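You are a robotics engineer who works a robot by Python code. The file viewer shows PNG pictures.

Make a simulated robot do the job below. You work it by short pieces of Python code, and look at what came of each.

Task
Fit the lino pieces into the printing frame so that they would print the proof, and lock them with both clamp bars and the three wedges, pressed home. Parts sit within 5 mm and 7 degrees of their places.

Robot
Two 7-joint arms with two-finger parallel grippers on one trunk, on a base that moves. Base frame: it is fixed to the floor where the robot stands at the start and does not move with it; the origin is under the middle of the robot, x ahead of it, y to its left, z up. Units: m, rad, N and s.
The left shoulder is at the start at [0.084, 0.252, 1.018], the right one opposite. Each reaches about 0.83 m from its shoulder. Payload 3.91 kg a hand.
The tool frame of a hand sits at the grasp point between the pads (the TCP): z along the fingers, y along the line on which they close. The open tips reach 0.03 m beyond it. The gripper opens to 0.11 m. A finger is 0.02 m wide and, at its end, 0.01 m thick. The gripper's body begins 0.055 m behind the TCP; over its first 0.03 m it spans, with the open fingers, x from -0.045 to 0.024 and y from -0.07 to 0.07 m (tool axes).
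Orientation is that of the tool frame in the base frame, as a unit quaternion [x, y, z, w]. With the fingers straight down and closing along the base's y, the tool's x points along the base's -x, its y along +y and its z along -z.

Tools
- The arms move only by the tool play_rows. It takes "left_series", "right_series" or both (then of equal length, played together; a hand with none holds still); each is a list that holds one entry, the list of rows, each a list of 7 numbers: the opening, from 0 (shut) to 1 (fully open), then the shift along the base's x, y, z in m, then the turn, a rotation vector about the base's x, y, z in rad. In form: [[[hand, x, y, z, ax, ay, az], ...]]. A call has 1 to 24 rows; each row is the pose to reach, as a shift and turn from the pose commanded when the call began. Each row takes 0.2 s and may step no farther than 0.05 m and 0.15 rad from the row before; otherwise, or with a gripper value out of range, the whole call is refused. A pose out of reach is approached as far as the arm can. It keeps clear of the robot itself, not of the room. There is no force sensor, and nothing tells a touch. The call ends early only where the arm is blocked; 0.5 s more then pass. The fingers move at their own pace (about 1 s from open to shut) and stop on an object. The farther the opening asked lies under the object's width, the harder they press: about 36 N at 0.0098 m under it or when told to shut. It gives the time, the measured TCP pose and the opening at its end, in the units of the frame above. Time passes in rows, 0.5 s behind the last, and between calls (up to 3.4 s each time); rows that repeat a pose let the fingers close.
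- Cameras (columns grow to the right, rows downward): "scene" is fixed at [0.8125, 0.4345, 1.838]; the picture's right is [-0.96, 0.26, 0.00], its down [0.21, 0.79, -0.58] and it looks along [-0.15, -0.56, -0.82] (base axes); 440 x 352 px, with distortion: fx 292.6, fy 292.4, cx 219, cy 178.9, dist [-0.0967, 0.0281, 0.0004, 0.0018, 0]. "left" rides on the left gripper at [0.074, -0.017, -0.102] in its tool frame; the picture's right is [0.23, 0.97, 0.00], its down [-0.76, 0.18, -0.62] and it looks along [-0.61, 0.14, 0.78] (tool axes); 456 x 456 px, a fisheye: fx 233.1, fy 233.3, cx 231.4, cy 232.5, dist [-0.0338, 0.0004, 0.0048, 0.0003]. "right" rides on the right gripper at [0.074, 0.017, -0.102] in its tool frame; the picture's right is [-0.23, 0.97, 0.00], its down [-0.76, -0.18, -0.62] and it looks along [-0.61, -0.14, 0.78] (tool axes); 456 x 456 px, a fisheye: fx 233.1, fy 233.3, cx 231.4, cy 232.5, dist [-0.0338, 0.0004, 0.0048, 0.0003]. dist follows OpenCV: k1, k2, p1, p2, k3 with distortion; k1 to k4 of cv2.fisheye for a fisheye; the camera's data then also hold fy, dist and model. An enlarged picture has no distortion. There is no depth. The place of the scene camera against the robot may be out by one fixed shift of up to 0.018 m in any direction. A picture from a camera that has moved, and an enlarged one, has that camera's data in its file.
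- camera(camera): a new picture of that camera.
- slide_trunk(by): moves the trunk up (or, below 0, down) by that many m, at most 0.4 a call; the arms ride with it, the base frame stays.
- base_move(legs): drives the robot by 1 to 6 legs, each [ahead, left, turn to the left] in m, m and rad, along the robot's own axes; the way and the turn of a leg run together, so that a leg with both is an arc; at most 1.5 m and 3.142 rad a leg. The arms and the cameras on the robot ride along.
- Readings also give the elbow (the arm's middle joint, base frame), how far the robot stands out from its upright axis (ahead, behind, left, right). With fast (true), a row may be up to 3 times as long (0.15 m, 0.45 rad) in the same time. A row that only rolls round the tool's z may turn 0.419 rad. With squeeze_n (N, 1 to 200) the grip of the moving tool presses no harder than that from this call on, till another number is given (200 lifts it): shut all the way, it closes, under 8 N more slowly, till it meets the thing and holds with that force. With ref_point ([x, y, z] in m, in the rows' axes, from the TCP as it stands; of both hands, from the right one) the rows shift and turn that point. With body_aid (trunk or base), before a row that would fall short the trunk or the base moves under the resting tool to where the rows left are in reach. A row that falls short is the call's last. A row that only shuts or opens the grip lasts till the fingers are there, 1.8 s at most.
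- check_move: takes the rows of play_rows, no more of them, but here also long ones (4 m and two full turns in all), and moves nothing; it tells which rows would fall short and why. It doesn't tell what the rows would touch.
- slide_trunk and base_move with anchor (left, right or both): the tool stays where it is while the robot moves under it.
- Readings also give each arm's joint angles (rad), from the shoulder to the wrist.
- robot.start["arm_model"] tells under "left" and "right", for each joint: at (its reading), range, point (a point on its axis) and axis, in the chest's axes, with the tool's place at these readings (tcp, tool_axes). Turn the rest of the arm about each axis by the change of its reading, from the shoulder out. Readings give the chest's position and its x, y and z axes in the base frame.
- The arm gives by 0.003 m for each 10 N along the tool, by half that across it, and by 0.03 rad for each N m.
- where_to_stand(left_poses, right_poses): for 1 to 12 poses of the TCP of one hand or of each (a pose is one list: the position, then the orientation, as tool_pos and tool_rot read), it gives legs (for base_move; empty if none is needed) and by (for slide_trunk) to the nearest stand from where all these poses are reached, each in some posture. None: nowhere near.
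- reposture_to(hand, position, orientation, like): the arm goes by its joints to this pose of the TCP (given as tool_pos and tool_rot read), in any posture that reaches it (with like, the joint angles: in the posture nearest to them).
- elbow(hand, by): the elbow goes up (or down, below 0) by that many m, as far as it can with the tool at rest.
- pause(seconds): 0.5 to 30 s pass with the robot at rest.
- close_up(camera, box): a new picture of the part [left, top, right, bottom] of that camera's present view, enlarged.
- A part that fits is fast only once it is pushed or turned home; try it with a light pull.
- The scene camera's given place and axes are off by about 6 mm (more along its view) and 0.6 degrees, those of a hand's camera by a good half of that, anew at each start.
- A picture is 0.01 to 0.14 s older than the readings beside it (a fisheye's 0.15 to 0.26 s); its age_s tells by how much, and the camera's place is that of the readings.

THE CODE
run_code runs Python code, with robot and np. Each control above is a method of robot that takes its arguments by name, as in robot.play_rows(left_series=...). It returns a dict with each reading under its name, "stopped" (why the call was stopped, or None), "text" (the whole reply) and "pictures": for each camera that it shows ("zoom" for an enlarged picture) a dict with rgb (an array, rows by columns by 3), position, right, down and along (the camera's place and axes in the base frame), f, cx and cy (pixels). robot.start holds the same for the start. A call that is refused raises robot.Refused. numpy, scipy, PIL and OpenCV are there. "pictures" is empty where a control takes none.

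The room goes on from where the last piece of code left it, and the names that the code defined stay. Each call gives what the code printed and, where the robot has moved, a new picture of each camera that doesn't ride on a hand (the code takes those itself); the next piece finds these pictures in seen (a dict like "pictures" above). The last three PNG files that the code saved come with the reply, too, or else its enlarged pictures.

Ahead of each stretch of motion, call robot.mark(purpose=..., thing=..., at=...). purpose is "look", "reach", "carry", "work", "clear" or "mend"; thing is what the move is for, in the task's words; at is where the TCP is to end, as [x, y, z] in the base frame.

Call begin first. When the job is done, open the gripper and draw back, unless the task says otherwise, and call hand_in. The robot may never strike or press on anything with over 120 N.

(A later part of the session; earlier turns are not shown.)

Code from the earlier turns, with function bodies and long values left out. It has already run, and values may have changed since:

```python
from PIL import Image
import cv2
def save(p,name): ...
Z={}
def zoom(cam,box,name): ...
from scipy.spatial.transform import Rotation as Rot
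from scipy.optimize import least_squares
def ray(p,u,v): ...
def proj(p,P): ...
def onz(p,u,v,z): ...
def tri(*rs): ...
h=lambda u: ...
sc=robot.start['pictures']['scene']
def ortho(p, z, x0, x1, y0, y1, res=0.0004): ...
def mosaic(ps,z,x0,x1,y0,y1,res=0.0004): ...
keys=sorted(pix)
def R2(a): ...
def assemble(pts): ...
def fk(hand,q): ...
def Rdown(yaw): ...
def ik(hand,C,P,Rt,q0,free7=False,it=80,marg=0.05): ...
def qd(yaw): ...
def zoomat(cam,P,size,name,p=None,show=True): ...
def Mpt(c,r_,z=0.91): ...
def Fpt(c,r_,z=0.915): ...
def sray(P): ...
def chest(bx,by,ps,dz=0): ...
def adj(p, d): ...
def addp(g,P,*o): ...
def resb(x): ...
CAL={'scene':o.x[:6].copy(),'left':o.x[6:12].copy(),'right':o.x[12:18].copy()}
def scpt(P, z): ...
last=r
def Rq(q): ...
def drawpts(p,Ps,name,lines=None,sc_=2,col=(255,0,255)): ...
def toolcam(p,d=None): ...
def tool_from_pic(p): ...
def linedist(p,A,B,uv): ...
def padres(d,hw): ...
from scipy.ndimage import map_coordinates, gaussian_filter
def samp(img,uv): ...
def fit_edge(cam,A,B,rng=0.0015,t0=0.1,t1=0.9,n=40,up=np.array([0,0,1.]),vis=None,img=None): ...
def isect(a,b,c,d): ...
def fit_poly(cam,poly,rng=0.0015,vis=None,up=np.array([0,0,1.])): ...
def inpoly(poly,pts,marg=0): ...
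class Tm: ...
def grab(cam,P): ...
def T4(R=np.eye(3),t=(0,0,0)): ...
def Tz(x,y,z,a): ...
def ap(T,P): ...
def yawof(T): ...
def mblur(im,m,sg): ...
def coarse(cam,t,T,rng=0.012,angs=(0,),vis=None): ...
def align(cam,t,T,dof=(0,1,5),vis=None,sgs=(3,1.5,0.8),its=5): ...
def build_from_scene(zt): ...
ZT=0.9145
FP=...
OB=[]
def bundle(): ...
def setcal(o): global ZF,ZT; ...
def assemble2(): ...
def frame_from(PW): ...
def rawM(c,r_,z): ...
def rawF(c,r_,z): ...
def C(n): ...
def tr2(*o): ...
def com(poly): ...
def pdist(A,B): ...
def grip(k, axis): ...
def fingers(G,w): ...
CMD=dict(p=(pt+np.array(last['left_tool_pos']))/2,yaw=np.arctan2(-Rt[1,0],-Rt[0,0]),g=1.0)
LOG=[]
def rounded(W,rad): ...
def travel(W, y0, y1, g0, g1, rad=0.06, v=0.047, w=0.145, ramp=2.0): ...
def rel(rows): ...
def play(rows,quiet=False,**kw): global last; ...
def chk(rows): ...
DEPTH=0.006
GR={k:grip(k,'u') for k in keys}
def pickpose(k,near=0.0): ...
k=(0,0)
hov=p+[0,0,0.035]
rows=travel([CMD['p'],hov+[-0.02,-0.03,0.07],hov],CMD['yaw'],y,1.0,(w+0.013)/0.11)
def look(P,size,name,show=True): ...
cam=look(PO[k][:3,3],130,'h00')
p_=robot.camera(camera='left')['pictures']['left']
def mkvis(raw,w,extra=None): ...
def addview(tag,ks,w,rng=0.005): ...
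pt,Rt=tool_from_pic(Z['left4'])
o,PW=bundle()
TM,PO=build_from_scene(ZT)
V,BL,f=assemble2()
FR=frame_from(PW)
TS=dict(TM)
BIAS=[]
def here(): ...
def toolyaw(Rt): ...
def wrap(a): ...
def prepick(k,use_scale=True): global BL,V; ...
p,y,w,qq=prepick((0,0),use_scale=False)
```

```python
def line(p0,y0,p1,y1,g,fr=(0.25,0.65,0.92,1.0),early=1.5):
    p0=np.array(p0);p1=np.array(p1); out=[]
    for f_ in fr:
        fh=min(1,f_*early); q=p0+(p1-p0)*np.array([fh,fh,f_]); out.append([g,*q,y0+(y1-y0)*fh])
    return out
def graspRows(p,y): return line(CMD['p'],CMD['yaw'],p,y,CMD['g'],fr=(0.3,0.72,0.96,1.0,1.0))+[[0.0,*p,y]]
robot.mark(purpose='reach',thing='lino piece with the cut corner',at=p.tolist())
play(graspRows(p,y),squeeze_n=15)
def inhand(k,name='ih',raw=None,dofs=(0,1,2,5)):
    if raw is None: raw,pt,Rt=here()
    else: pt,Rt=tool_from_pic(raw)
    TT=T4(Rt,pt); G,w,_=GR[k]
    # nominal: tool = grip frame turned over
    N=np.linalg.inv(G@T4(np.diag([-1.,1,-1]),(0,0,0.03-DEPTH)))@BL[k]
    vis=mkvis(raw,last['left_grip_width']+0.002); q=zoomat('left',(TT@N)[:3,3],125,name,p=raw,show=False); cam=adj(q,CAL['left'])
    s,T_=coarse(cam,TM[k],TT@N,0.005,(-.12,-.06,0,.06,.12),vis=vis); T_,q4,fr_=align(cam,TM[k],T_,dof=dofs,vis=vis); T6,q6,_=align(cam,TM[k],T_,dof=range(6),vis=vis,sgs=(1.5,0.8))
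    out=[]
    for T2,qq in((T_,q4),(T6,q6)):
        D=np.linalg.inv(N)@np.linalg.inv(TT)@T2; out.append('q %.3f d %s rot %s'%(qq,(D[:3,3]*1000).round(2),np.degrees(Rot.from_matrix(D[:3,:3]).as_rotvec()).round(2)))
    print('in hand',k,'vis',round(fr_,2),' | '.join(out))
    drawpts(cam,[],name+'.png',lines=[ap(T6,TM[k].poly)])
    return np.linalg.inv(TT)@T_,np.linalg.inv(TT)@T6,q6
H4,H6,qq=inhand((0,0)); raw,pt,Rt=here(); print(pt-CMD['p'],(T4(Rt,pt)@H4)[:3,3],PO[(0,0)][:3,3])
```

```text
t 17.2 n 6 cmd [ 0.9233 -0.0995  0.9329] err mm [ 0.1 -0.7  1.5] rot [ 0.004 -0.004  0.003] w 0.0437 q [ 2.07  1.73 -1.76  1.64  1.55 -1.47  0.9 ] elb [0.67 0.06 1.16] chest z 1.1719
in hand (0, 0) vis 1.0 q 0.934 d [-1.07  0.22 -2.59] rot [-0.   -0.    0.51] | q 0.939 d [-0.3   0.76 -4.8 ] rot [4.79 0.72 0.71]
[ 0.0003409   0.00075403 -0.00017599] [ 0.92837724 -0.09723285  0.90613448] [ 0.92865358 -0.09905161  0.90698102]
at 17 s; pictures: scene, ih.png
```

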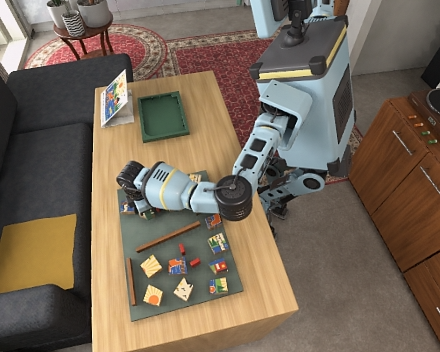

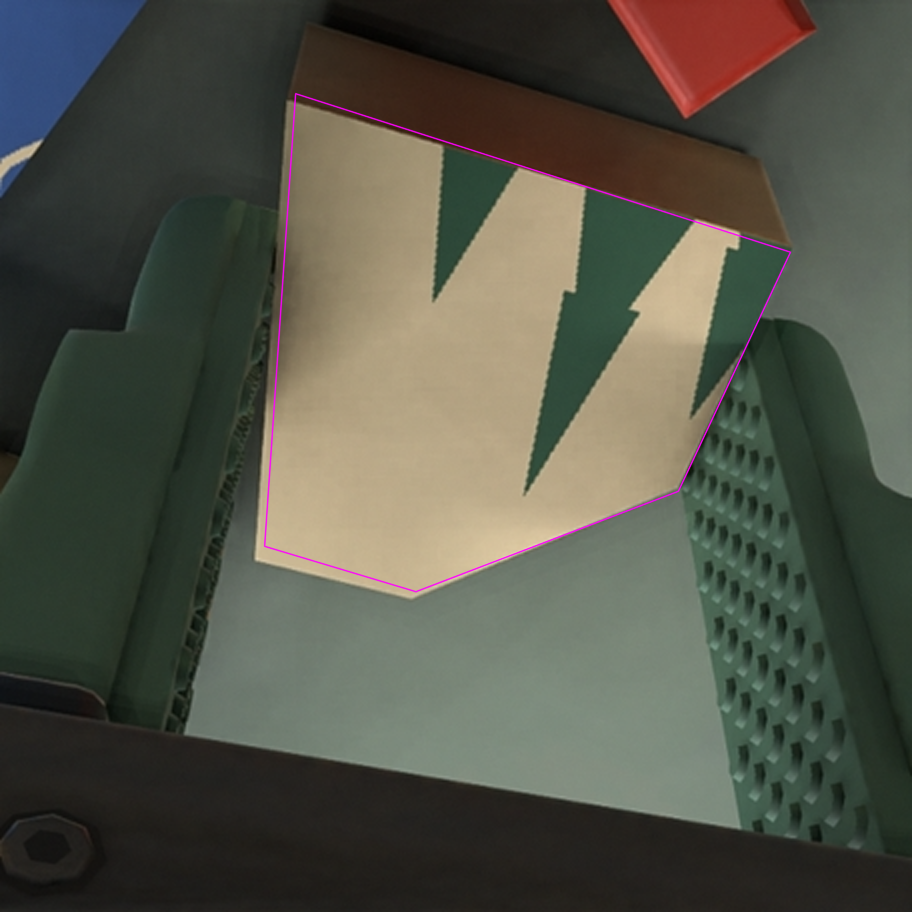

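```python
def align(cam,t,T,dof=(0,1,5),vis=None,sgs=(3,1.5,0.8),its=5):
    dof=list(dof); m0=t.mask
    for sg in sgs:
        for _ in range(its):
            Pw=ap(T,t.G); im,ok=grab(cam,Pw); m=m0&ok
            if vis is not None:
                mm=np.zeros_like(m); mm[m]=vis(Pw[m]); m=mm
            if m.sum()<800: return T,0,m.sum()/m0.sum()
            a=mblur(im,m,sg); b=mblur(t.img,m,sg); me=cv2.erode(m.astype(np.uint8),np.ones((3,3),np.uint8))>0
            if me.sum()<500: return T,0,m.sum()/m0.sum()
            G=t.G[me]; B=np.c_[b[me],np.ones(len(G))]; w=np.ones(len(G)); gain=np.ones(m.shape)
            for _2 in range(3):
                A_=a[me]/gain[me][:,None]
                K=np.linalg.lstsq(B*w[:,None],A_*w[:,None],rcond=None)[0]; pr=B@K; e=A_-pr; en=np.linalg.norm(e,axis=1); w=1/np.sqrt(1+(en/(3*np.median(en)+6))**2)
                if _2<2:
                    num=np.zeros(m.shape,np.float32);den=np.zeros(m.shape,np.float32); wf=1/(1+(np.linalg.norm(np.gradient(b,axis=(0,1)),axis=(0,3))[me]/3)**2)
                    num[me]=wf*(a[me]*pr).sum(1);den[me]=wf*(pr*pr).sum(1)
                    gain=np.clip((cv2.GaussianBlur(num,(0,0),7)+1e-3)/(cv2.GaussianBlur(den,(0,0),7)+1e-3),.3,3)
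            bp=(b@K[:3]+K[3]); gx,gy=np.gradient((a/gain[...,None]+bp)/2,t.step,axis=(0,1)); gx=gx[me];gy=gy[me]
            o=T[:3,:3].T@(cam['position']-T[:3,3]); d=G-o; sx=-d[:,0]/d[:,2]; sy=-d[:,1]/d[:,2]
            gz=gx*sx[:,None]+gy*sy[:,None]
            J=np.stack([gx,gy,gz,gz*G[:,1:2],-gz*G[:,0:1],gy*G[:,0:1]-gx*G[:,1:2]],-1)[...,dof]*w[:,None,None]
            dx=np.linalg.lstsq(J.reshape(-1,len(dof)),-(e*w[:,None]).ravel(),rcond=None)[0]; D=np.zeros(6);D[dof]=dx
            T=T@T4(cv2.Rodrigues(D[3:])[0],D[:3])
            if np.abs(D[:3]).max()<2e-5 and np.abs(D[3:]).max()<3e-4: break
    return T,1-np.mean(en**2)/np.sum(A_.var(0)),m.sum()/m0.sum()
def edgefit(cam,poly,T,dof=(0,1,2,5),vis=None,rng=0.0008):
    dof=list(dof); n=len(poly); ob=[]; P=ap(T,poly)
    for i in range(n):
        e=fit_edge(cam,P[i],P[(i+1)%n],rng,vis=vis,up=T[:3,2])
        if e is not None and e[2]>0.3: ob+=[(i,proj(cam,e[0])),(i,proj(cam,e[1]))]
    def mk(x): D=np.zeros(6);D[dof]=x; return T@T4(cv2.Rodrigues(D[3:])[0],D[:3])
    def res(x):
        Q=ap(mk(x),poly); return np.r_[[linedist(cam,Q[i],Q[(i+1)%n],uv) for i,uv in ob],x*10]
    o=least_squares(res,np.zeros(len(dof)),x_scale=0.001,loss='soft_l1',f_scale=0.5); return mk(o.x),o.fun[:len(ob)].std(),len(ob)//2
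def inhand(k,name='ih',raw=None,dofs=(0,1,2,5)):
    if raw is None: raw,pt,Rt=here()
    else: pt,Rt=tool_from_pic(raw)
    TT=T4(Rt,pt); G,w,_=GR[k]
    N=np.linalg.inv(G@T4(np.diag([-1.,1,-1]),(0,0,0.03-DEPTH)))@BL[k]
    vis=mkvis(raw,last['left_grip_width']+0.004); q=zoomat('left',(TT@N)[:3,3],125,name,p=raw,show=False); cam=adj(q,CAL['left'])
    s,T_=coarse(cam,TM[k],TT@N,0.005,(-.12,-.06,0,.06,.12),vis=vis); T_,q4,fr_=align(cam,TM[k],T_,dof=dofs,vis=vis); T6,q6,_=align(cam,TM[k],T_,dof=range(6),vis=vis,sgs=(1.5,0.8))
    TE,se,ne=edgefit(cam,TM[k].poly,T6,range(6),vis); out=[]
    for T2,qq in((T_,q4),(T6,q6),(TE,se)):
        D=np.linalg.inv(BL[k]@np.linalg.inv(BL[k]))@np.linalg.inv(N)@np.linalg.inv(TT)@T2; out.append('q %.3f d %s rot %s'%(qq,(D[:3,3]*1000).round(2),np.degrees(Rot.from_matrix(D[:3,:3]).as_rotvec()).round(2)))
    print('in hand',k,'vis',round(fr_,2),'edges',ne,'\n  '+'\n  '.join(out))
    drawpts(cam,[],name+'.png',lines=[ap(T6,TM[k].poly)])
    return np.linalg.inv(TT)@T_,np.linalg.inv(TT)@T6,q6
H4,H6,qq=inhand((0,0))
```

```text
in hand (0, 0) vis 1.0 edges 5 
  q 0.988 d [-1.3  -0.   -1.91] rot [ 0.   -0.    0.41]
  q 0.988 d [-1.29  0.03 -2.02] rot [-0.03  0.38  0.49]
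  q 0.032 d [-1.39 -0.05 -1.68] rot [-0.26  0.1   0.39]
at 17 s; pictures: ih.png
```

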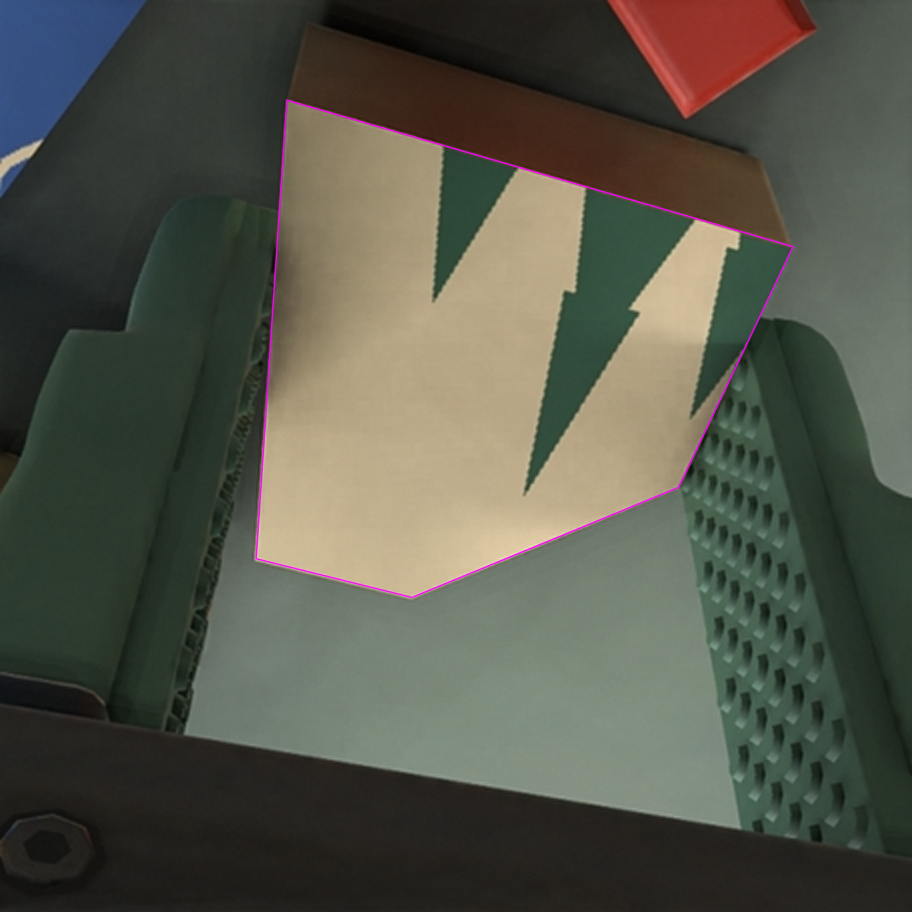

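```python
def placepose(k,H,dz=0.0,dxy=(0,0)):
    # tool pose (level) that puts the held piece at its place in the frame
    D=FR@T4(t=(dxy[0],dxy[1],ZP-FR[2,3]+dz))@BL[k]; TT=D@np.linalg.inv(H); y=toolyaw(TT[:3,:3])
    return D[:3,3]-Rdown(y)@H[:3,3],y
ZP=ZF+0.008
pp,py=placepose((0,0),H4); print(pp,py)
robot.mark(purpose='carry',thing='lino piece with the cut corner',at=pp.tolist())
play(line(CMD['p'],CMD['yaw'],CMD['p']+[0,0,0.045],CMD['yaw'],0.0,fr=(0.15,0.5,0.85,1)))
H4,H6,qq=inhand((0,0)); raw,pt,Rt=here(); print(pt-CMD['p'])
```

```text
[ 0.85993725 -0.48649965  0.93109103] 0.05517747993127341
t 18.4 n 4 cmd [ 0.9233 -0.0995  0.9779] err mm [ 0.9 -0.9  0.8] rot [0.004 0.    0.005] w 0.0437 q [ 2.1   1.73 -1.64  1.64  1.55 -1.61  0.9 ] elb [0.66 0.07 1.16] chest z 1.1719
in hand (0, 0) vis 1.0 edges 5 
  q 0.988 d [-1.3   0.   -1.92] rot [-0.  -0.   0.4]
  q 0.988 d [-1.28  0.04 -2.07] rot [-0.01  0.49  0.51]
  q 0.098 d [-1.28 -0.03 -1.8 ] rot [-0.13  0.18  0.35]
[ 0.00195894 -0.00070732 -0.00005106]
at 18 s; pictures: scene, ih.png
```

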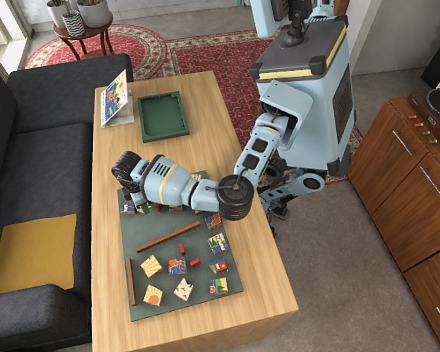

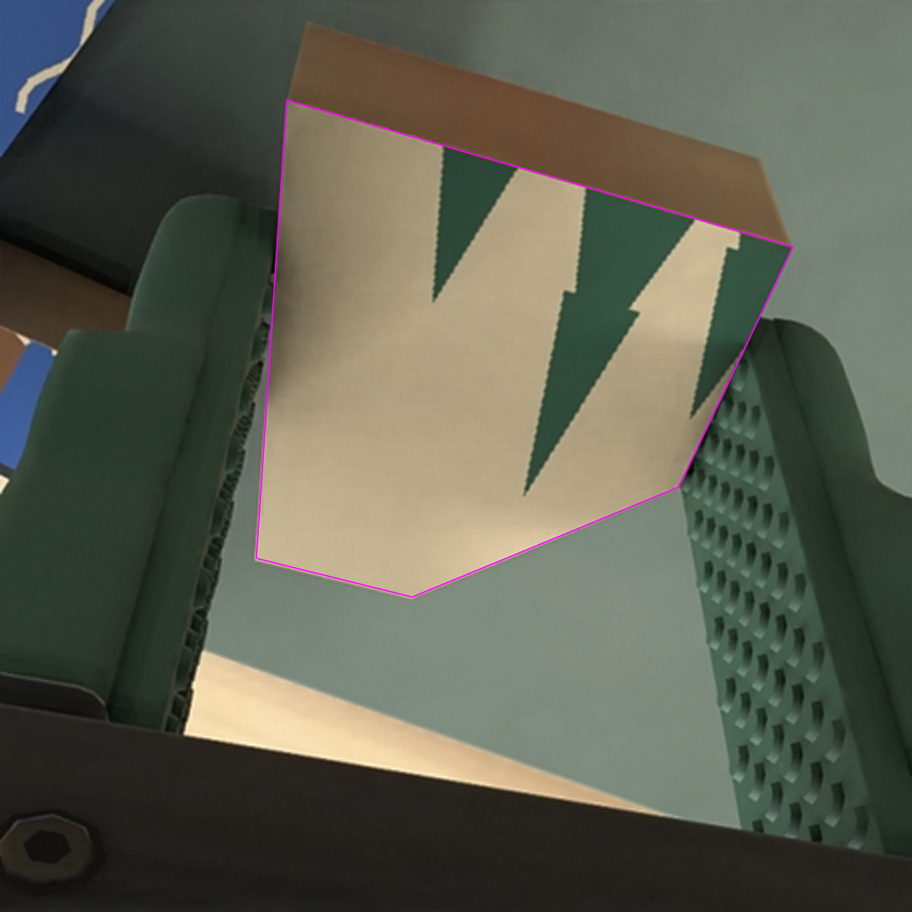

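```python
k=(0,0); hp,hy=placepose(k,H4,dz=0.026,dxy=(-0.004,-0.004))
rows=travel([CMD['p'],[hp[0]+0.003,hp[1]+0.02,0.985],hp],CMD['yaw'],hy,0,0,rad=0.04); print(len(rows),chk(rows))
play(rows)
H4,H6,qq=inhand(k); raw,pt,Rt=here(); print(pt-CMD['p'])
def frame_lines(F):
    W,Hh,wl=0.2545,0.1745,0.014
    return [ap(F,[[0,0,0],[0,-W,0],[-Hh,-W,0],[-Hh,0,0]]),ap(F,[[wl,wl,0],[wl,-W-wl,0],[-Hh-wl,-W-wl,0],[-Hh-wl,wl,0]]),ap(F,[[-.0214,0,0],[0,-.0214,0]])]
q=zoomat('left',ap(FR,[-0.04,-0.05,0]),210,'f00',p=raw,show=False); drawpts(adj(q,CAL['left']),[],'f00.png',lines=frame_lines(FR))
Z['left5']=raw; drawpts(adj(raw,CAL['left']),[],'left5.png')
```

```text
11 True
t 21.0 n 11 cmd [ 0.8559 -0.4904  0.9571] err mm [ 0.5 -0.4  2.1] rot [0.002 0.    0.005] w 0.0437 q [ 2.08  0.84 -1.75  1.54  1.63 -1.46  1.5 ] elb [ 0.78 -0.2   1.18] chest z 1.1741
in hand (0, 0) vis 1.0 edges 4 
  q 0.989 d [-1.17  0.06 -2.12] rot [-0.    0.    0.45]
  q 0.989 d [-1.22 -0.   -1.86] rot [-0.17 -0.58  0.32]
  q 0.097 d [-1.22 -0.01 -1.93] rot [0.09 0.23 0.35]
[ 0.00064204 -0.00067014  0.00035796]
at 21 s; pictures: scene, ih.png, f00.png, left5.png
```

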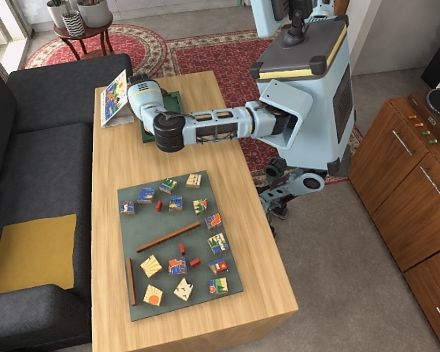

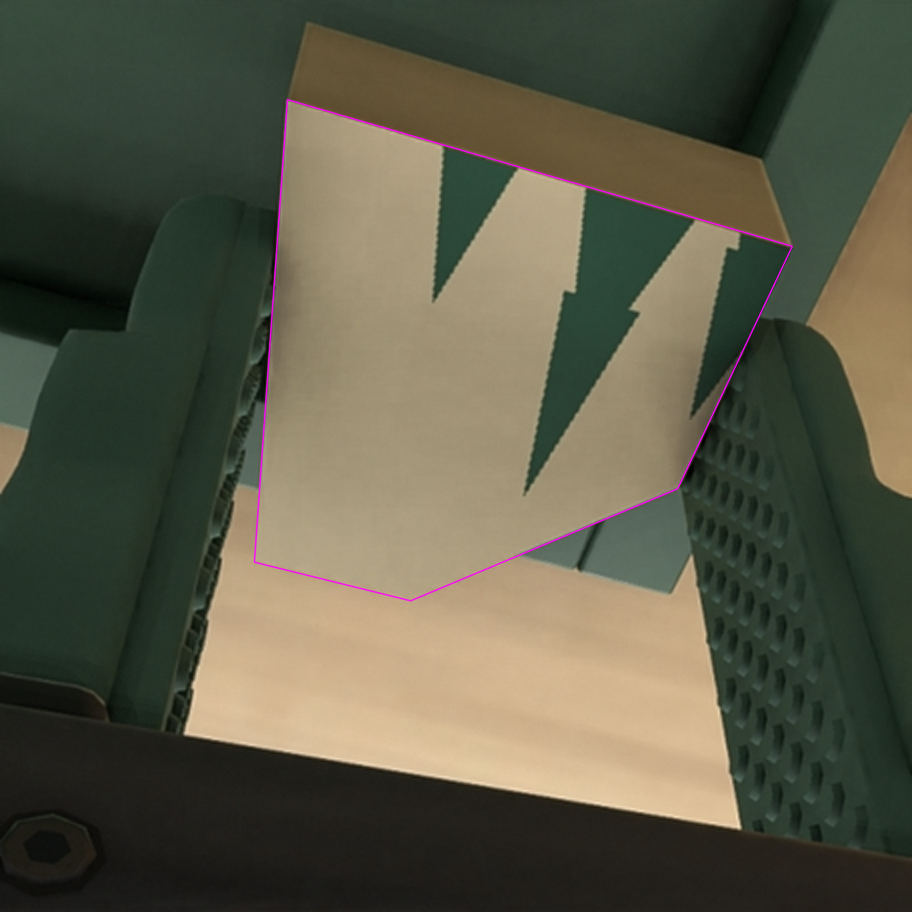

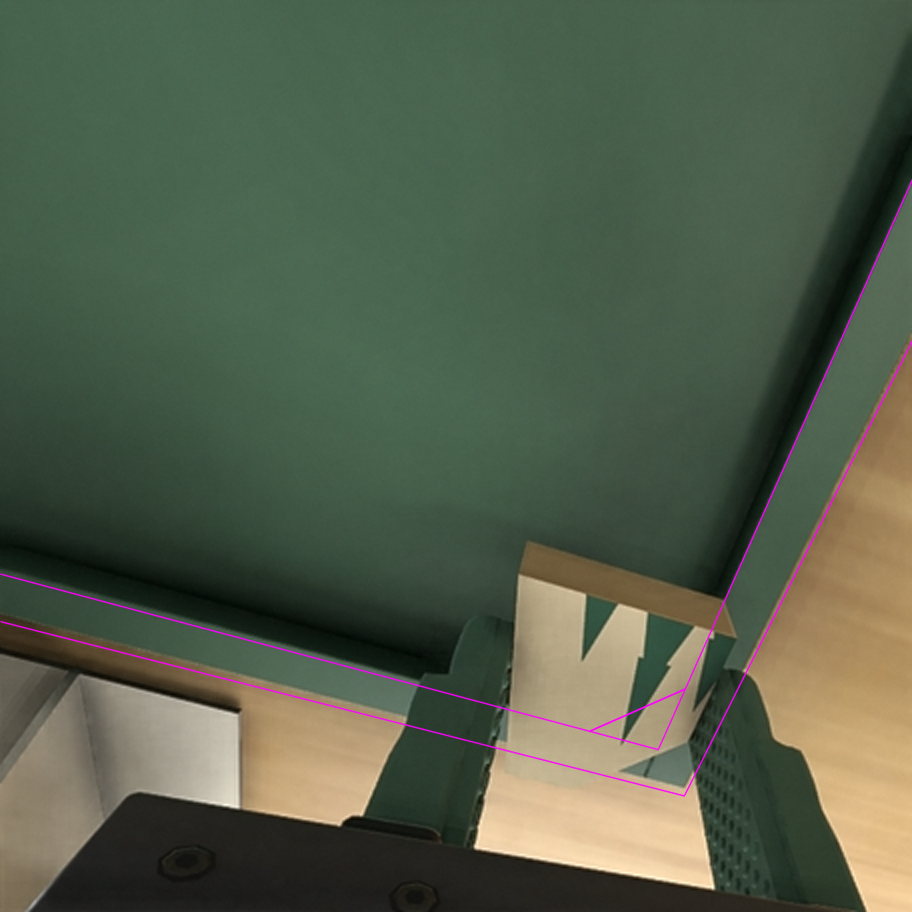

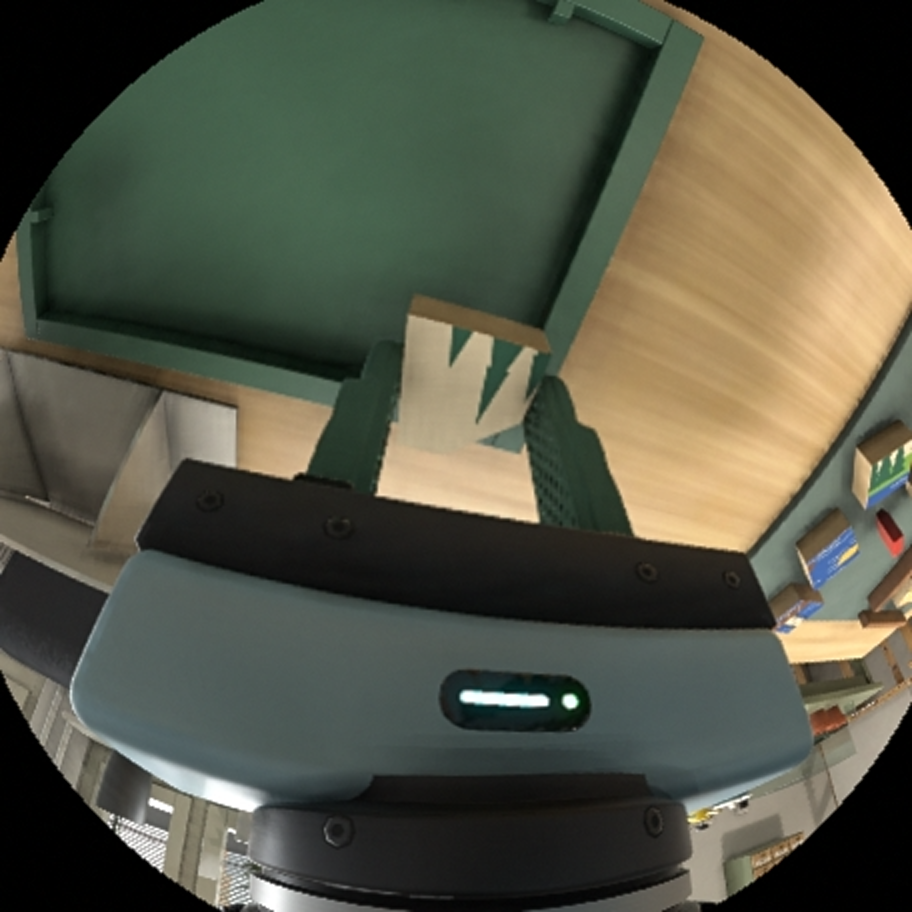

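```python
FD=dict(W=0.2545,H=0.1745,wl=0.014,d=0.012)
def fsegs(D):
    W,Hh,wl,d=D['W'],D['H'],D['wl'],D['d']; S={}
    for i,(a,b) in enumerate([(-.025,-.07),(-.07,-.115),(-.115,-.16),(-.16,-.205),(-.205,-.25)]):
        S['farI%d'%i]=([0,a,0],[0,b,0]); S['farO%d'%i]=([wl,a,0],[wl,b,0]); S['farB%d'%i]=([0,a,-d],[0,b,-d])
    S['farO9']=([wl,.013,0],[wl,-.025,0])
    for i,(a,b) in enumerate([(-.025,-.07),(-.07,-.12),(-.12,-.17)]):
        S['leftI%d'%i]=([a,0,0],[b,0,0]); S['leftO%d'%i]=([a,wl,0],[b,wl,0]); S['leftB%d'%i]=([a,0,-d],[b,0,-d])
    for i,(a,b) in enumerate([(-.002,-.05),(-.1,-.149)]):
        S['rightI%d'%i]=([a,-W,0],[b,-W,0]); S['rightO%d'%i]=([a,-W-wl,0],[b,-W-wl,0])
    for i,(a,b) in enumerate([(-.002,-.031),(-.08,-.15),(-.2,-.229)]):
        S['nearI%d'%i]=([-Hh,a,0],[-Hh,b,0]); S['nearO%d'%i]=([-Hh-wl,a,0],[-Hh-wl,b,0])
    return S
def heldbox(k,H):
    P=np.r_[ap(H,TM[k].poly),ap(H,TM[k].poly-[0,0,0.0205])]; return (P.min(0)-.001,P.max(0)+.001)
def frame_obs(raw,F,vis,rng=0.002,skip=lambda n:False,minscore=0.55):
    S=fsegs(FD); ob=[]; cr=adj(raw,CAL['left']); zc={}
    for n,(a,b) in S.items():
        if skip(n): continue
        A,B=ap(F,a),ap(F,b); mid=(A+B)/2; uv=proj(cr,np.array([A,B]))
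        if np.linalg.norm(uv-232,axis=1).max()>228 or vis(A+np.linspace(.1,.9,9)[:,None]*(B-A)).mean()<0.45: continue
        cam=None
        for c_ in zc.values():
            u=proj(c_,np.array([A,B]))
            if u.min()>12 and u.max()<444: cam=c_
        if cam is None: cam=zc[n]=adj(zoomat('left',mid,100,'tmp',p=raw,show=False),CAL['left'])
        e=fit_edge(cam,A,B,rng,vis=vis)
        if e is not None and e[2]>minscore: ob.append((n,e[0],e[1],e[2],cam['position']))
    return ob
def frame_fit(ob,F,free=(),zsig=0.001,verbose=True):
    def mk(x):
        D=dict(FD); D.update({n:FD[n]+x[4+i] for i,n in enumerate(free)}); return F@Tz(*x[:4]),D
    def res(x):
        G,D=mk(x); S=fsegs(D); r=[]
        for n,p0,p1,s,o_ in ob:
            A,B=ap(G,S[n][0]),ap(G,S[n][1]); nn=np.cross(A-o_,B-o_); nn/=np.linalg.norm(nn); r+=[(p0-o_)@nn/0.0002,(p1-o_)@nn/0.0002]
        return np.r_[r,x[2]/zsig,x[:2]/0.005,x[3]/0.01,x[4:]/0.002]
    o=least_squares(res,np.zeros(4+len(free)),x_scale=0.001,loss='cauchy'); G,D=mk(o.x)
    if verbose: print('frame d',(o.x*1000).round(2),{n[0]:(round(o.fun[2*i]*.2,1),round(o.fun[2*i+1]*.2,1)) for i,n in enumerate(ob)}.__repr__().replace('np.float64',''))
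    return G,D
vis=mkvis(raw,0.044,[heldbox(k,H4)])
F1=FR@T4(t=(-0.002,0,0))
ob=frame_obs(raw,F1,vis,0.0025); F2,D=frame_fit(ob,F1,free=('wl','d'))
ob=frame_obs(raw,F2,vis,0.0015); F2,D=frame_fit(ob,F2,free=('wl','d','W','H')); print(F2[:3,3],np.degrees(yawof(F2)),D)
S=fsegs(D)
q=zoomat('left',ap(FR,[-0.005,-0.11,0]),76,'f01',p=raw,show=False); drawpts(adj(q,CAL['left']),[],'f01.png',lines=[ap(F2,S[n]) for n in S if n[-1]=='1'])
q=zoomat('left',ap(FR,[-0.15,-0.01,0]),110,'f02',p=raw,show=False); drawpts(adj(q,CAL['left']),[],'f02.png',lines=[ap(F2,S[n]) for n in S if n[-1]=='2' or n[:4]=='near'])
```

```text
frame d [ 0.47  0.5   0.    1.99 -1.31  0.27] {'farI1': ((-0.1), (-0.0)), 'farO1': ((0.2), (0.0)), 'farB1': ((-0.0), (0.0)), 'farI2': ((-0.0), (0.0)), 'farO2': ((0.1), (0.2)), 'farI3': ((-0.0), (0.0)), 'farO3': ((-0.2), (-0.2)), 'leftO0': ((-0.0), (0.0)), 'leftI1': ((-0.1), (-0.0)), 'leftO1': ((0.0), (0.1))}
frame d [ 0.02  0.02 -0.02 -0.28 -1.37  0.    0.    0.  ] {'farI1': ((-0.1), (-0.0)), 'farO1': ((0.1), (0.0)), 'farI2': ((-0.0), (-0.1)), 'farO2': ((0.0), (0.0)), 'leftO0': ((-0.0), (-0.0)), 'leftI1': ((-0.1), (-0.0)), 'leftO1': ((0.1), (0.1))}
[ 0.88763878 -0.46456838  0.89716631] -0.7553933489909765 {'W': np.float64(0.2545), 'H': np.float64(0.1745), 'wl': np.float64(0.012633947906982265), 'd': np.float64(0.012)}
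at 21 s; pictures: f01.png, f02.png
```

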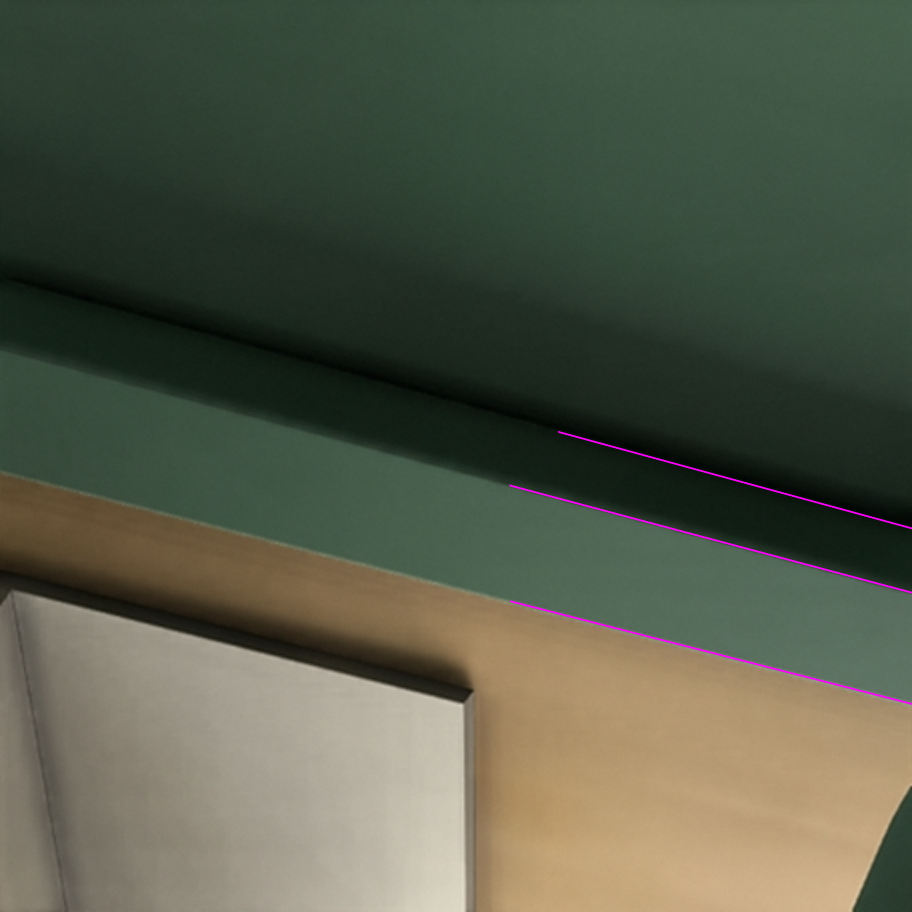

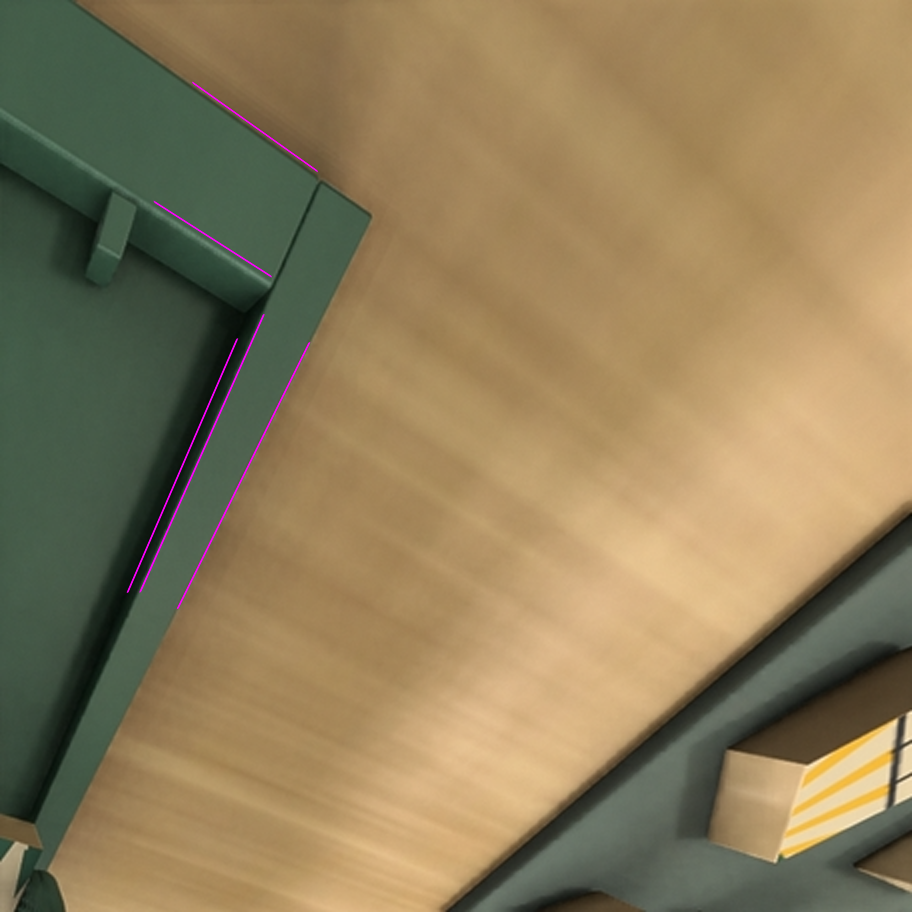

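```python
for n in FP: print(n,(ap(np.linalg.inv(FR),PW[n])*1000).round(1),PW[n].round(4))
q=zoomat('left',ap(FR,[-0.01,-0.25,0]),76,'f03',p=raw)
q=zoomat('left',ap(FR,[0.005,0.0,0]),76,'f04',p=raw)
q=zoomat('scene',ap(FR,[-0.09,-0.13,0]),76,'f05',p=sc)
```

```text
A [-188.3 -268.6    0. ] [ 0.6969 -0.7309  0.8972]
B [-188.7   14.2    0. ] [ 0.7007 -0.4481  0.8972]
C [13.9 14.4  0. ] [ 0.9033 -0.4509  0.8972]
D [  13.5 -268.8    0. ] [ 0.8987 -0.7341  0.8972]
a [-174.7   -0.2    0. ] [ 0.7145 -0.4627  0.8972]
blk [-150.7 -231.4    0. ] [ 0.735  -0.6943  0.8972]
d [  -0.  -254.9    0. ] [ 0.8853 -0.7199  0.8972]
t1 [-21.9   0.2   0. ] [ 0.8672 -0.4646  0.8972]
t2 [  0.  -21.1   0. ] [ 0.8889 -0.4862  0.8972]
at 21 s; pictures: f03.png, f04.png, f05.png
```

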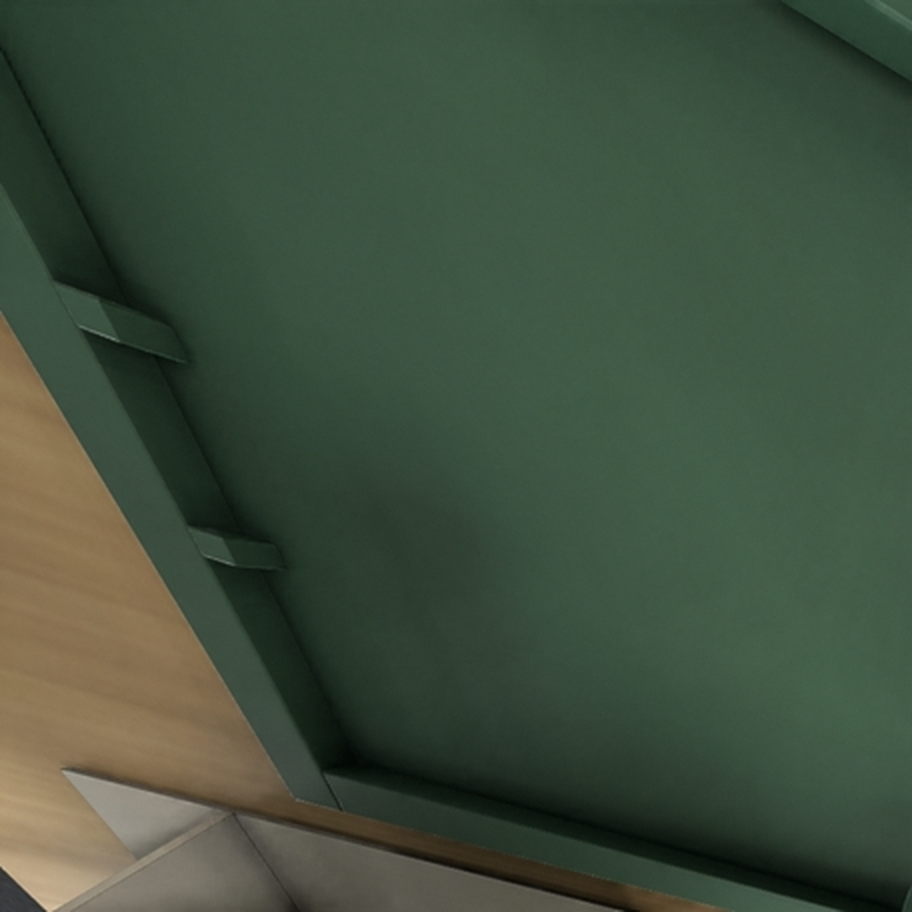

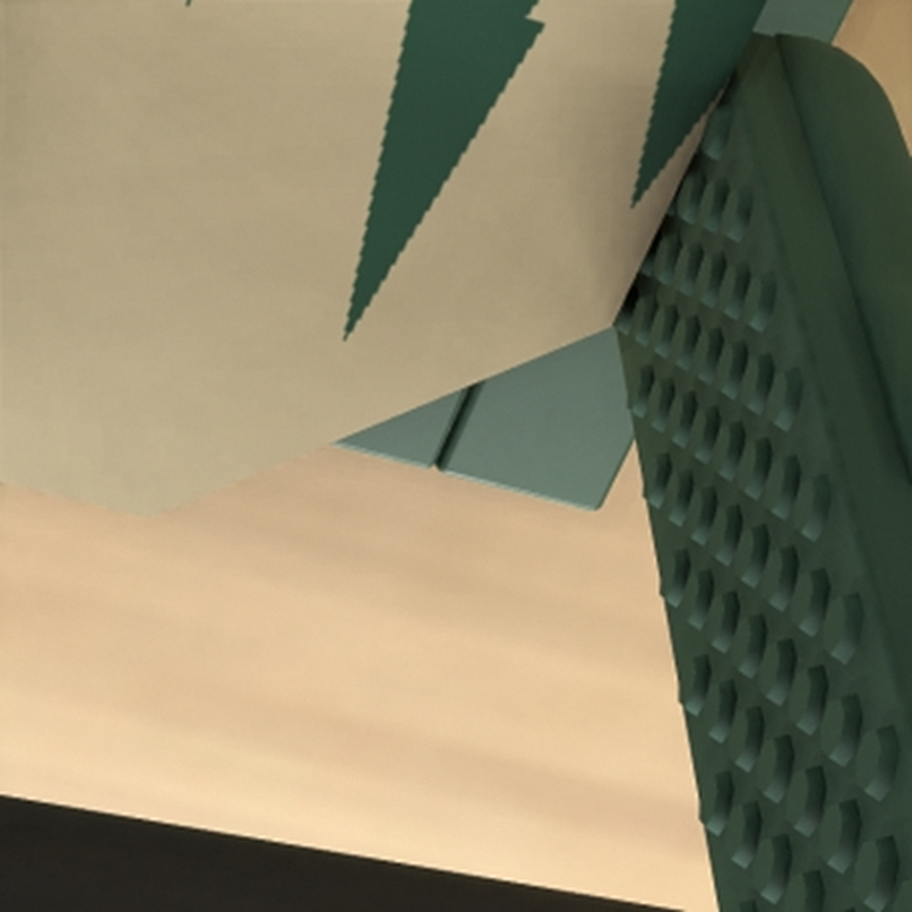

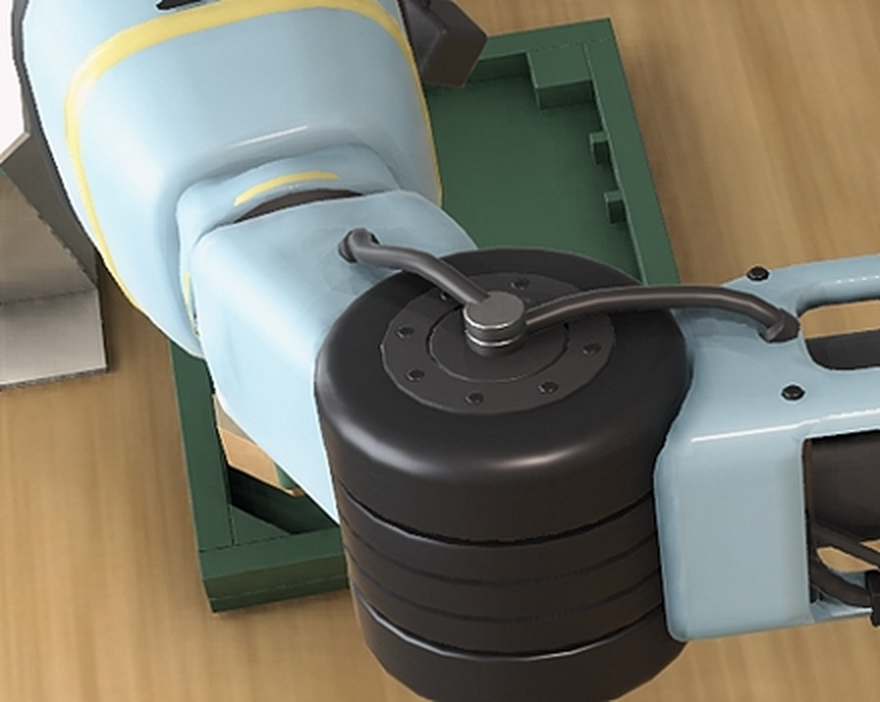

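```python
for n,f_,uv in [('f03','D',(296,799)),('f03','d',(324,771)),('f04','C',(598,510)),('f02','B',(372,215)),('f02','a',(272,287))]:
    OB.append((n,'left',[f_],h(np.array([uv],float)),1.0))
for z in [0.8972,0.895]:
    Q={f_:onz(C(n),h(uv[0]),h(uv[1]),z) for n,f_,uv in [('f03','D',(296,799)),('f03','d',(324,771)),('f04','C',(598,510)),('f02','B',(372,215)),('f02','a',(272,287)),('f04','g',(436,468))]}
    print(z,np.linalg.norm(Q['C']-Q['D']),np.linalg.norm(Q['C']-Q['B']),{n:(ap(np.linalg.inv(F2),v)*1000).round(1).tolist() for n,v in Q.items()})
    for nm,n,uv in [('d','f03',(349,761)),('a','f02',(245,311))]:
        o_,d_=ray(C(n),h(uv[0]),h(uv[1])); print('depth',tri((o_,d_),(Q[nm],np.array([0,0,1.])))[0][2]-z)
o,PW=bundle(); print(o.x[18:20])
for n in FP: print(n,PW[n].round(4))
```

```text
0.8972 0.2783862346250164 0.1993282417821335 {'D': [12.4, -265.9, 0.0], 'd': [-1.0, -252.0, 0.0], 'C': [12.7, 12.5, 0.0], 'B': [-186.7, 12.7, 0.0], 'a': [-173.4, -0.7, 0.0], 'g': [12.6, -0.9, 0.0]}
depth -0.008632012071534856
depth -0.011369447074891958
0.895 0.2820453445577822 0.20194821309777045 {'D': [13.9, -268.7, -2.2], 'd': [0.3, -254.6, -2.2], 'C': [14.2, 13.3, -2.2], 'B': [-187.8, 13.5, -2.2], 'a': [-174.4, -0.0, -2.2], 'g': [14.1, -0.3, -2.2]}
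depth -0.008745471277422867
depth -0.011518887138901812
[[ 0.0053  0.0113  0.0194 -0.0142 -0.0008 -0.005 ]
 [-0.0018  0.0033 -0.0038 -0.0063  0.0014 -0.0026]
 [-0.0009 -0.0016  0.0033  0.0005 -0.0002 -0.003 ]] [0.9064 0.8962 0.0098] cost 31.369126876234894 333
sd [0.002  0.0016 0.0017 0.0013 0.0017 0.0012 0.0002 0.0002 0.0001 0.0013 0.0011 0.001  0.0018 0.002  0.0023 0.003  0.003  0.0024 0.0008 0.0008 0.0001]
[[-0.0001 -0.0002 -0.0001  0.      0.0006 -0.0004]
 [-0.0002 -0.0009  0.0006  0.0015  0.001  -0.001 ]
 [-0.      0.0001  0.0003  0.     -0.0006  0.0002]
 [ 0.0001 -0.0004 -0.0004 -0.     -0.0004 -0.0014]
 [-0.0004  0.0003 -0.0002 -0.0007 -0.0007 -0.0003]
 [-0.0002  0.0016 -0.0008 -0.0006 -0.0008  0.0003]
 [ 0.0001  0.0002  0.0006  0.0001 -0.0017  0.0004]]
[0.90640656 0.89618278]
A [ 0.697  -0.731   0.8962]
B [ 0.7007 -0.4482  0.8962]
C [ 0.9034 -0.4511  0.8962]
D [ 0.8989 -0.7343  0.8962]
a [ 0.7145 -0.4629  0.8962]
blk [ 0.7351 -0.6944  0.8962]
d [ 0.8855 -0.7201  0.8962]
t1 [ 0.8673 -0.4648  0.8962]
t2 [ 0.889  -0.4864  0.8962]
at 21 s; pictures: none, as the robot has not moved
```

```python
FD=dict(W=0.254,H=0.174,wl=0.014,d=0.010)
def fsegs(D):
    W,Hh,wl,d=D['W'],D['H'],D['wl']-0.0002,D['d']; S={}; bv=0.0009
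    for i,(a,b) in enumerate([(-.025,-.07),(-.07,-.115),(-.115,-.16),(-.16,-.205),(-.205,-.25)]):
        S['farI%d'%i]=([bv,a,0],[bv,b,0]); S['farO%d'%i]=([wl,a,0],[wl,b,0])
    S['farO9']=([wl,.013,0],[wl,-.025,0])
    for i,(a,b) in enumerate([(-.025,-.07),(-.07,-.12),(-.12,-.17)]):
        S['leftI%d'%i]=([a,bv,0],[b,bv,0]); S['leftO%d'%i]=([a,wl,0],[b,wl,0])
    for i,(a,b) in enumerate([(0.01,-.04),(-.04,-.09),(-.09,-.14),(-.14,-.185)]):
        S['rightO%d'%i]=([a,-W-wl,0],[b,-W-wl,0])
    for i,(a,b) in enumerate([(.012,-.03),(-.03,-.08),(-.08,-.13),(-.13,-.18),(-.18,-.23),(-.23,-.266)]):
        S['nearO%d'%i]=([-Hh-wl,a,0],[-Hh-wl,b,0])
    return S
def frame_obs(raw,F,vis,rng=0.002,skip=lambda n:False,minscore=0.5,zc=None):
    S=fsegs(FD); ob=[]; cr=adj(raw,CAL['left']); zc={} if zc is None else zc; ol=ap(np.linalg.inv(F),cr['position'])
    for n,(a,b) in S.items():
        if skip(n): continue
        if (n[:5]=='nearO' and ol[0]<-0.185) or (n[:5]=='leftO' and ol[1]>0.012) or (n[:6]=='rightO' and ol[1]<-0.266) or (n[:4]=='farO' and ol[0]>0.012): continue
        A,B=ap(F,a),ap(F,b); mid=(A+B)/2; uv=proj(cr,np.array([A,B]))
        if np.linalg.norm(uv-232,axis=1).max()>246 or vis(A+np.linspace(.1,.9,9)[:,None]*(B-A)).mean()<0.45: continue
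        cam=None
        for c_ in zc.values():
            u=proj(c_,np.array([A,B]))
            if u.min()>12 and u.max()<444: cam=c_
        if cam is None: cam=zc[n]=adj(zoomat('left',mid,100,'tmp',p=raw,show=False),CAL['left'])
        e=fit_edge(cam,A,B,rng,vis=vis)
        if e is not None and e[2]>minscore: ob.append((n,e[0],e[1],e[2],cam['position']))
    return ob
def see_frame(raw,vis,F,skip=lambda n:False,verbose=True):
    zc={}; ob=frame_obs(raw,F,vis,0.003,skip,zc=zc); F2,_=frame_fit(ob,F,zsig=0.0015,verbose=False)
    ob=frame_obs(raw,F2,vis,0.0012,skip,zc=zc); F3,_=frame_fit(ob,F2,zsig=0.0015,verbose=verbose)
    print('frame at',F3[:3,3].round(4),np.degrees(yawof(F3)).round(2),'n',len(ob)); return F3
F2[2,3]=0.895; F2[0,3]+=0.0004
F3=see_frame(raw,vis,F2)
cam=C('ih'); TT=T4(Rt,pt); P=ap(TT@H4,TM[k].poly)
for j,uv in [(2,(308,23)),(3,(762,159))]:
    print(tri(ray(cam,h(uv[0]),h(uv[1])),(P[j],np.array([0,0,1.])))[0][2]-P[j][2])
```

```text
frame d [-3.18 -1.72  4.44 -0.36] {'farI1': ((-0.0), (-0.0)), 'farO1': ((0.1), (-0.0)), 'farI2': ((-0.0), (0.1)), 'leftO0': ((0.1), (0.0)), 'leftI1': ((-0.3), (-0.1)), 'leftI2': ((0.0), (-0.0)), 'leftO2': ((0.1), (0.0))}
frame at [ 0.8846 -0.4666  0.8998] -0.76 n 7
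-0.020268648503504738
-0.0200409877661063
at 21 s; pictures: 158_zoom.png, 159_zoom.png, 160_zoom.png
```

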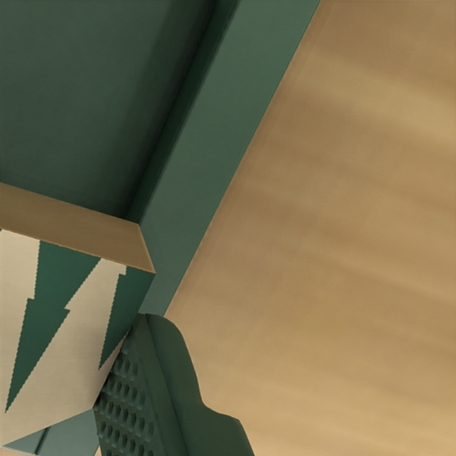

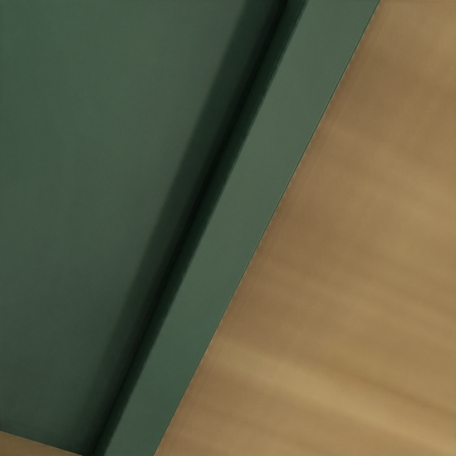

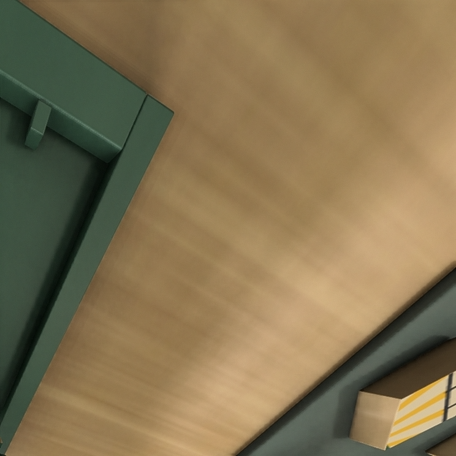

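```python
def fit_edge(cam,A,B,rng=0.0015,t0=0.1,t1=0.9,n=40,up=np.array([0,0,1.]),vis=None,img=None):
    img=np.asarray(cam['rgb'],float) if img is None else img
    A=np.array(A);B=np.array(B); d=(B-A)/np.linalg.norm(B-A); nr=np.cross(d,up)
    ts=np.linspace(t0,t1,n); ss=np.linspace(-rng*1.6,rng*1.6,97)
    P=A+ts[:,None,None]*(B-A)+ss[None,:,None]*nr
    uv=proj(cam,P); H,W=img.shape[:2]
    ok=((uv[...,0]>1)&(uv[...,0]<W-2)&(uv[...,1]>1)&(uv[...,1]<H-2)).all(1)
    if vis is not None: ok&=vis(P[:,48])
    if ok.sum()<12: return None
    e=uv[-1,48]-uv[0,48]; e/=np.linalg.norm(e); st=uv[n//2,49]-uv[n//2,48]; pxs=abs(st[0]*e[1]-st[1]*e[0])
    g=np.linalg.norm(np.gradient(gaussian_filter(samp(img,uv),(0,max(1,0.5/pxs),0)),axis=1),axis=-1)/pxs; g=g/(g.max(1,keepdims=True)+3)
    idx=np.where(ok)[0]; ta,tb=ts[idx[0]],ts[idx[-1]]; tt=(ts[idx]-ta)/(tb-ta); cand=np.linspace(-rng,rng,61)
    S=cand[:,None,None]*(1-tt)+cand[None,:,None]*tt
    sc_=map_coordinates(g,[np.broadcast_to(idx,S.shape),(S-ss[0])/(ss[1]-ss[0])],order=1).mean(-1)
    i,j=np.unravel_index(sc_.argmax(),sc_.shape)
    return A+ta*(B-A)+cand[i]*nr, A+tb*(B-A)+cand[j]*nr, float(sc_.max())
ob=frame_obs(raw,F2,vis,0.002,minscore=0.2)
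Fi=np.linalg.inv(F2)
for n,p0_,p1_,s,_ in ob: print(n,round(s,2),(ap(Fi,p0_)*1000).round(1)[:2],(ap(Fi,p1_)*1000).round(1)[:2])
F3=see_frame(raw,vis,F2)
```

```text
farI1 0.91 [  1. -80.] [   1.  -110.5]
farO1 0.91 [ 13.7 -82.8] [  13.7 -110.5]
farI2 0.87 [   1.  -119.5] [   1.  -155.5]
farO2 0.88 [  13.7 -119.5] [  13.7 -155.5]
farI3 0.77 [   1.  -164.5] [   1.  -200.5]
farO3 0.79 [  14.1 -164.5] [  14.1 -200.5]
farI4 0.87 [   0.2 -209.5] [   0.4 -245.5]
farO4 0.73 [  13.9 -209.5] [  13.3 -245.5]
leftO0 0.92 [-32.3  13.5] [-65.5  13.5]
leftI1 0.85 [-75.    0.4] [-115.     0.6]
leftO1 0.88 [-75.   13.5] [-115.    13.6]
leftI2 0.92 [-125.     0.2] [-165.     0.2]
leftO2 0.88 [-125.    13.6] [-165.    13.6]
frame d [-3.39 -1.92  4.84 -0.8 ] {'farI1': ((-0.0), (-0.0)), 'farO1': ((0.0), (0.0)), 'farI2': ((-0.0), (-0.0)), 'farO2': ((0.2), (0.4)), 'farI3': ((0.0), (-0.0)), 'farO3': ((-0.3), (-0.3)), 'farI4': ((0.1), (-0.1)), 'farO4': ((-0.2), (0.2)), 'leftO0': ((0.1), (0.1)), 'leftI1': ((-0.2), (-0.1)), 'leftO1': ((-0.2), (0.1)), 'leftI2': ((-0.0), (0.0)), 'leftO2': ((0.1), (0.0))}
frame at [ 0.8843 -0.4669  0.9003] -0.79 n 13
at 21 s; pictures: 170_zoom.png, 171_zoom.png, 172_zoom.png
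```

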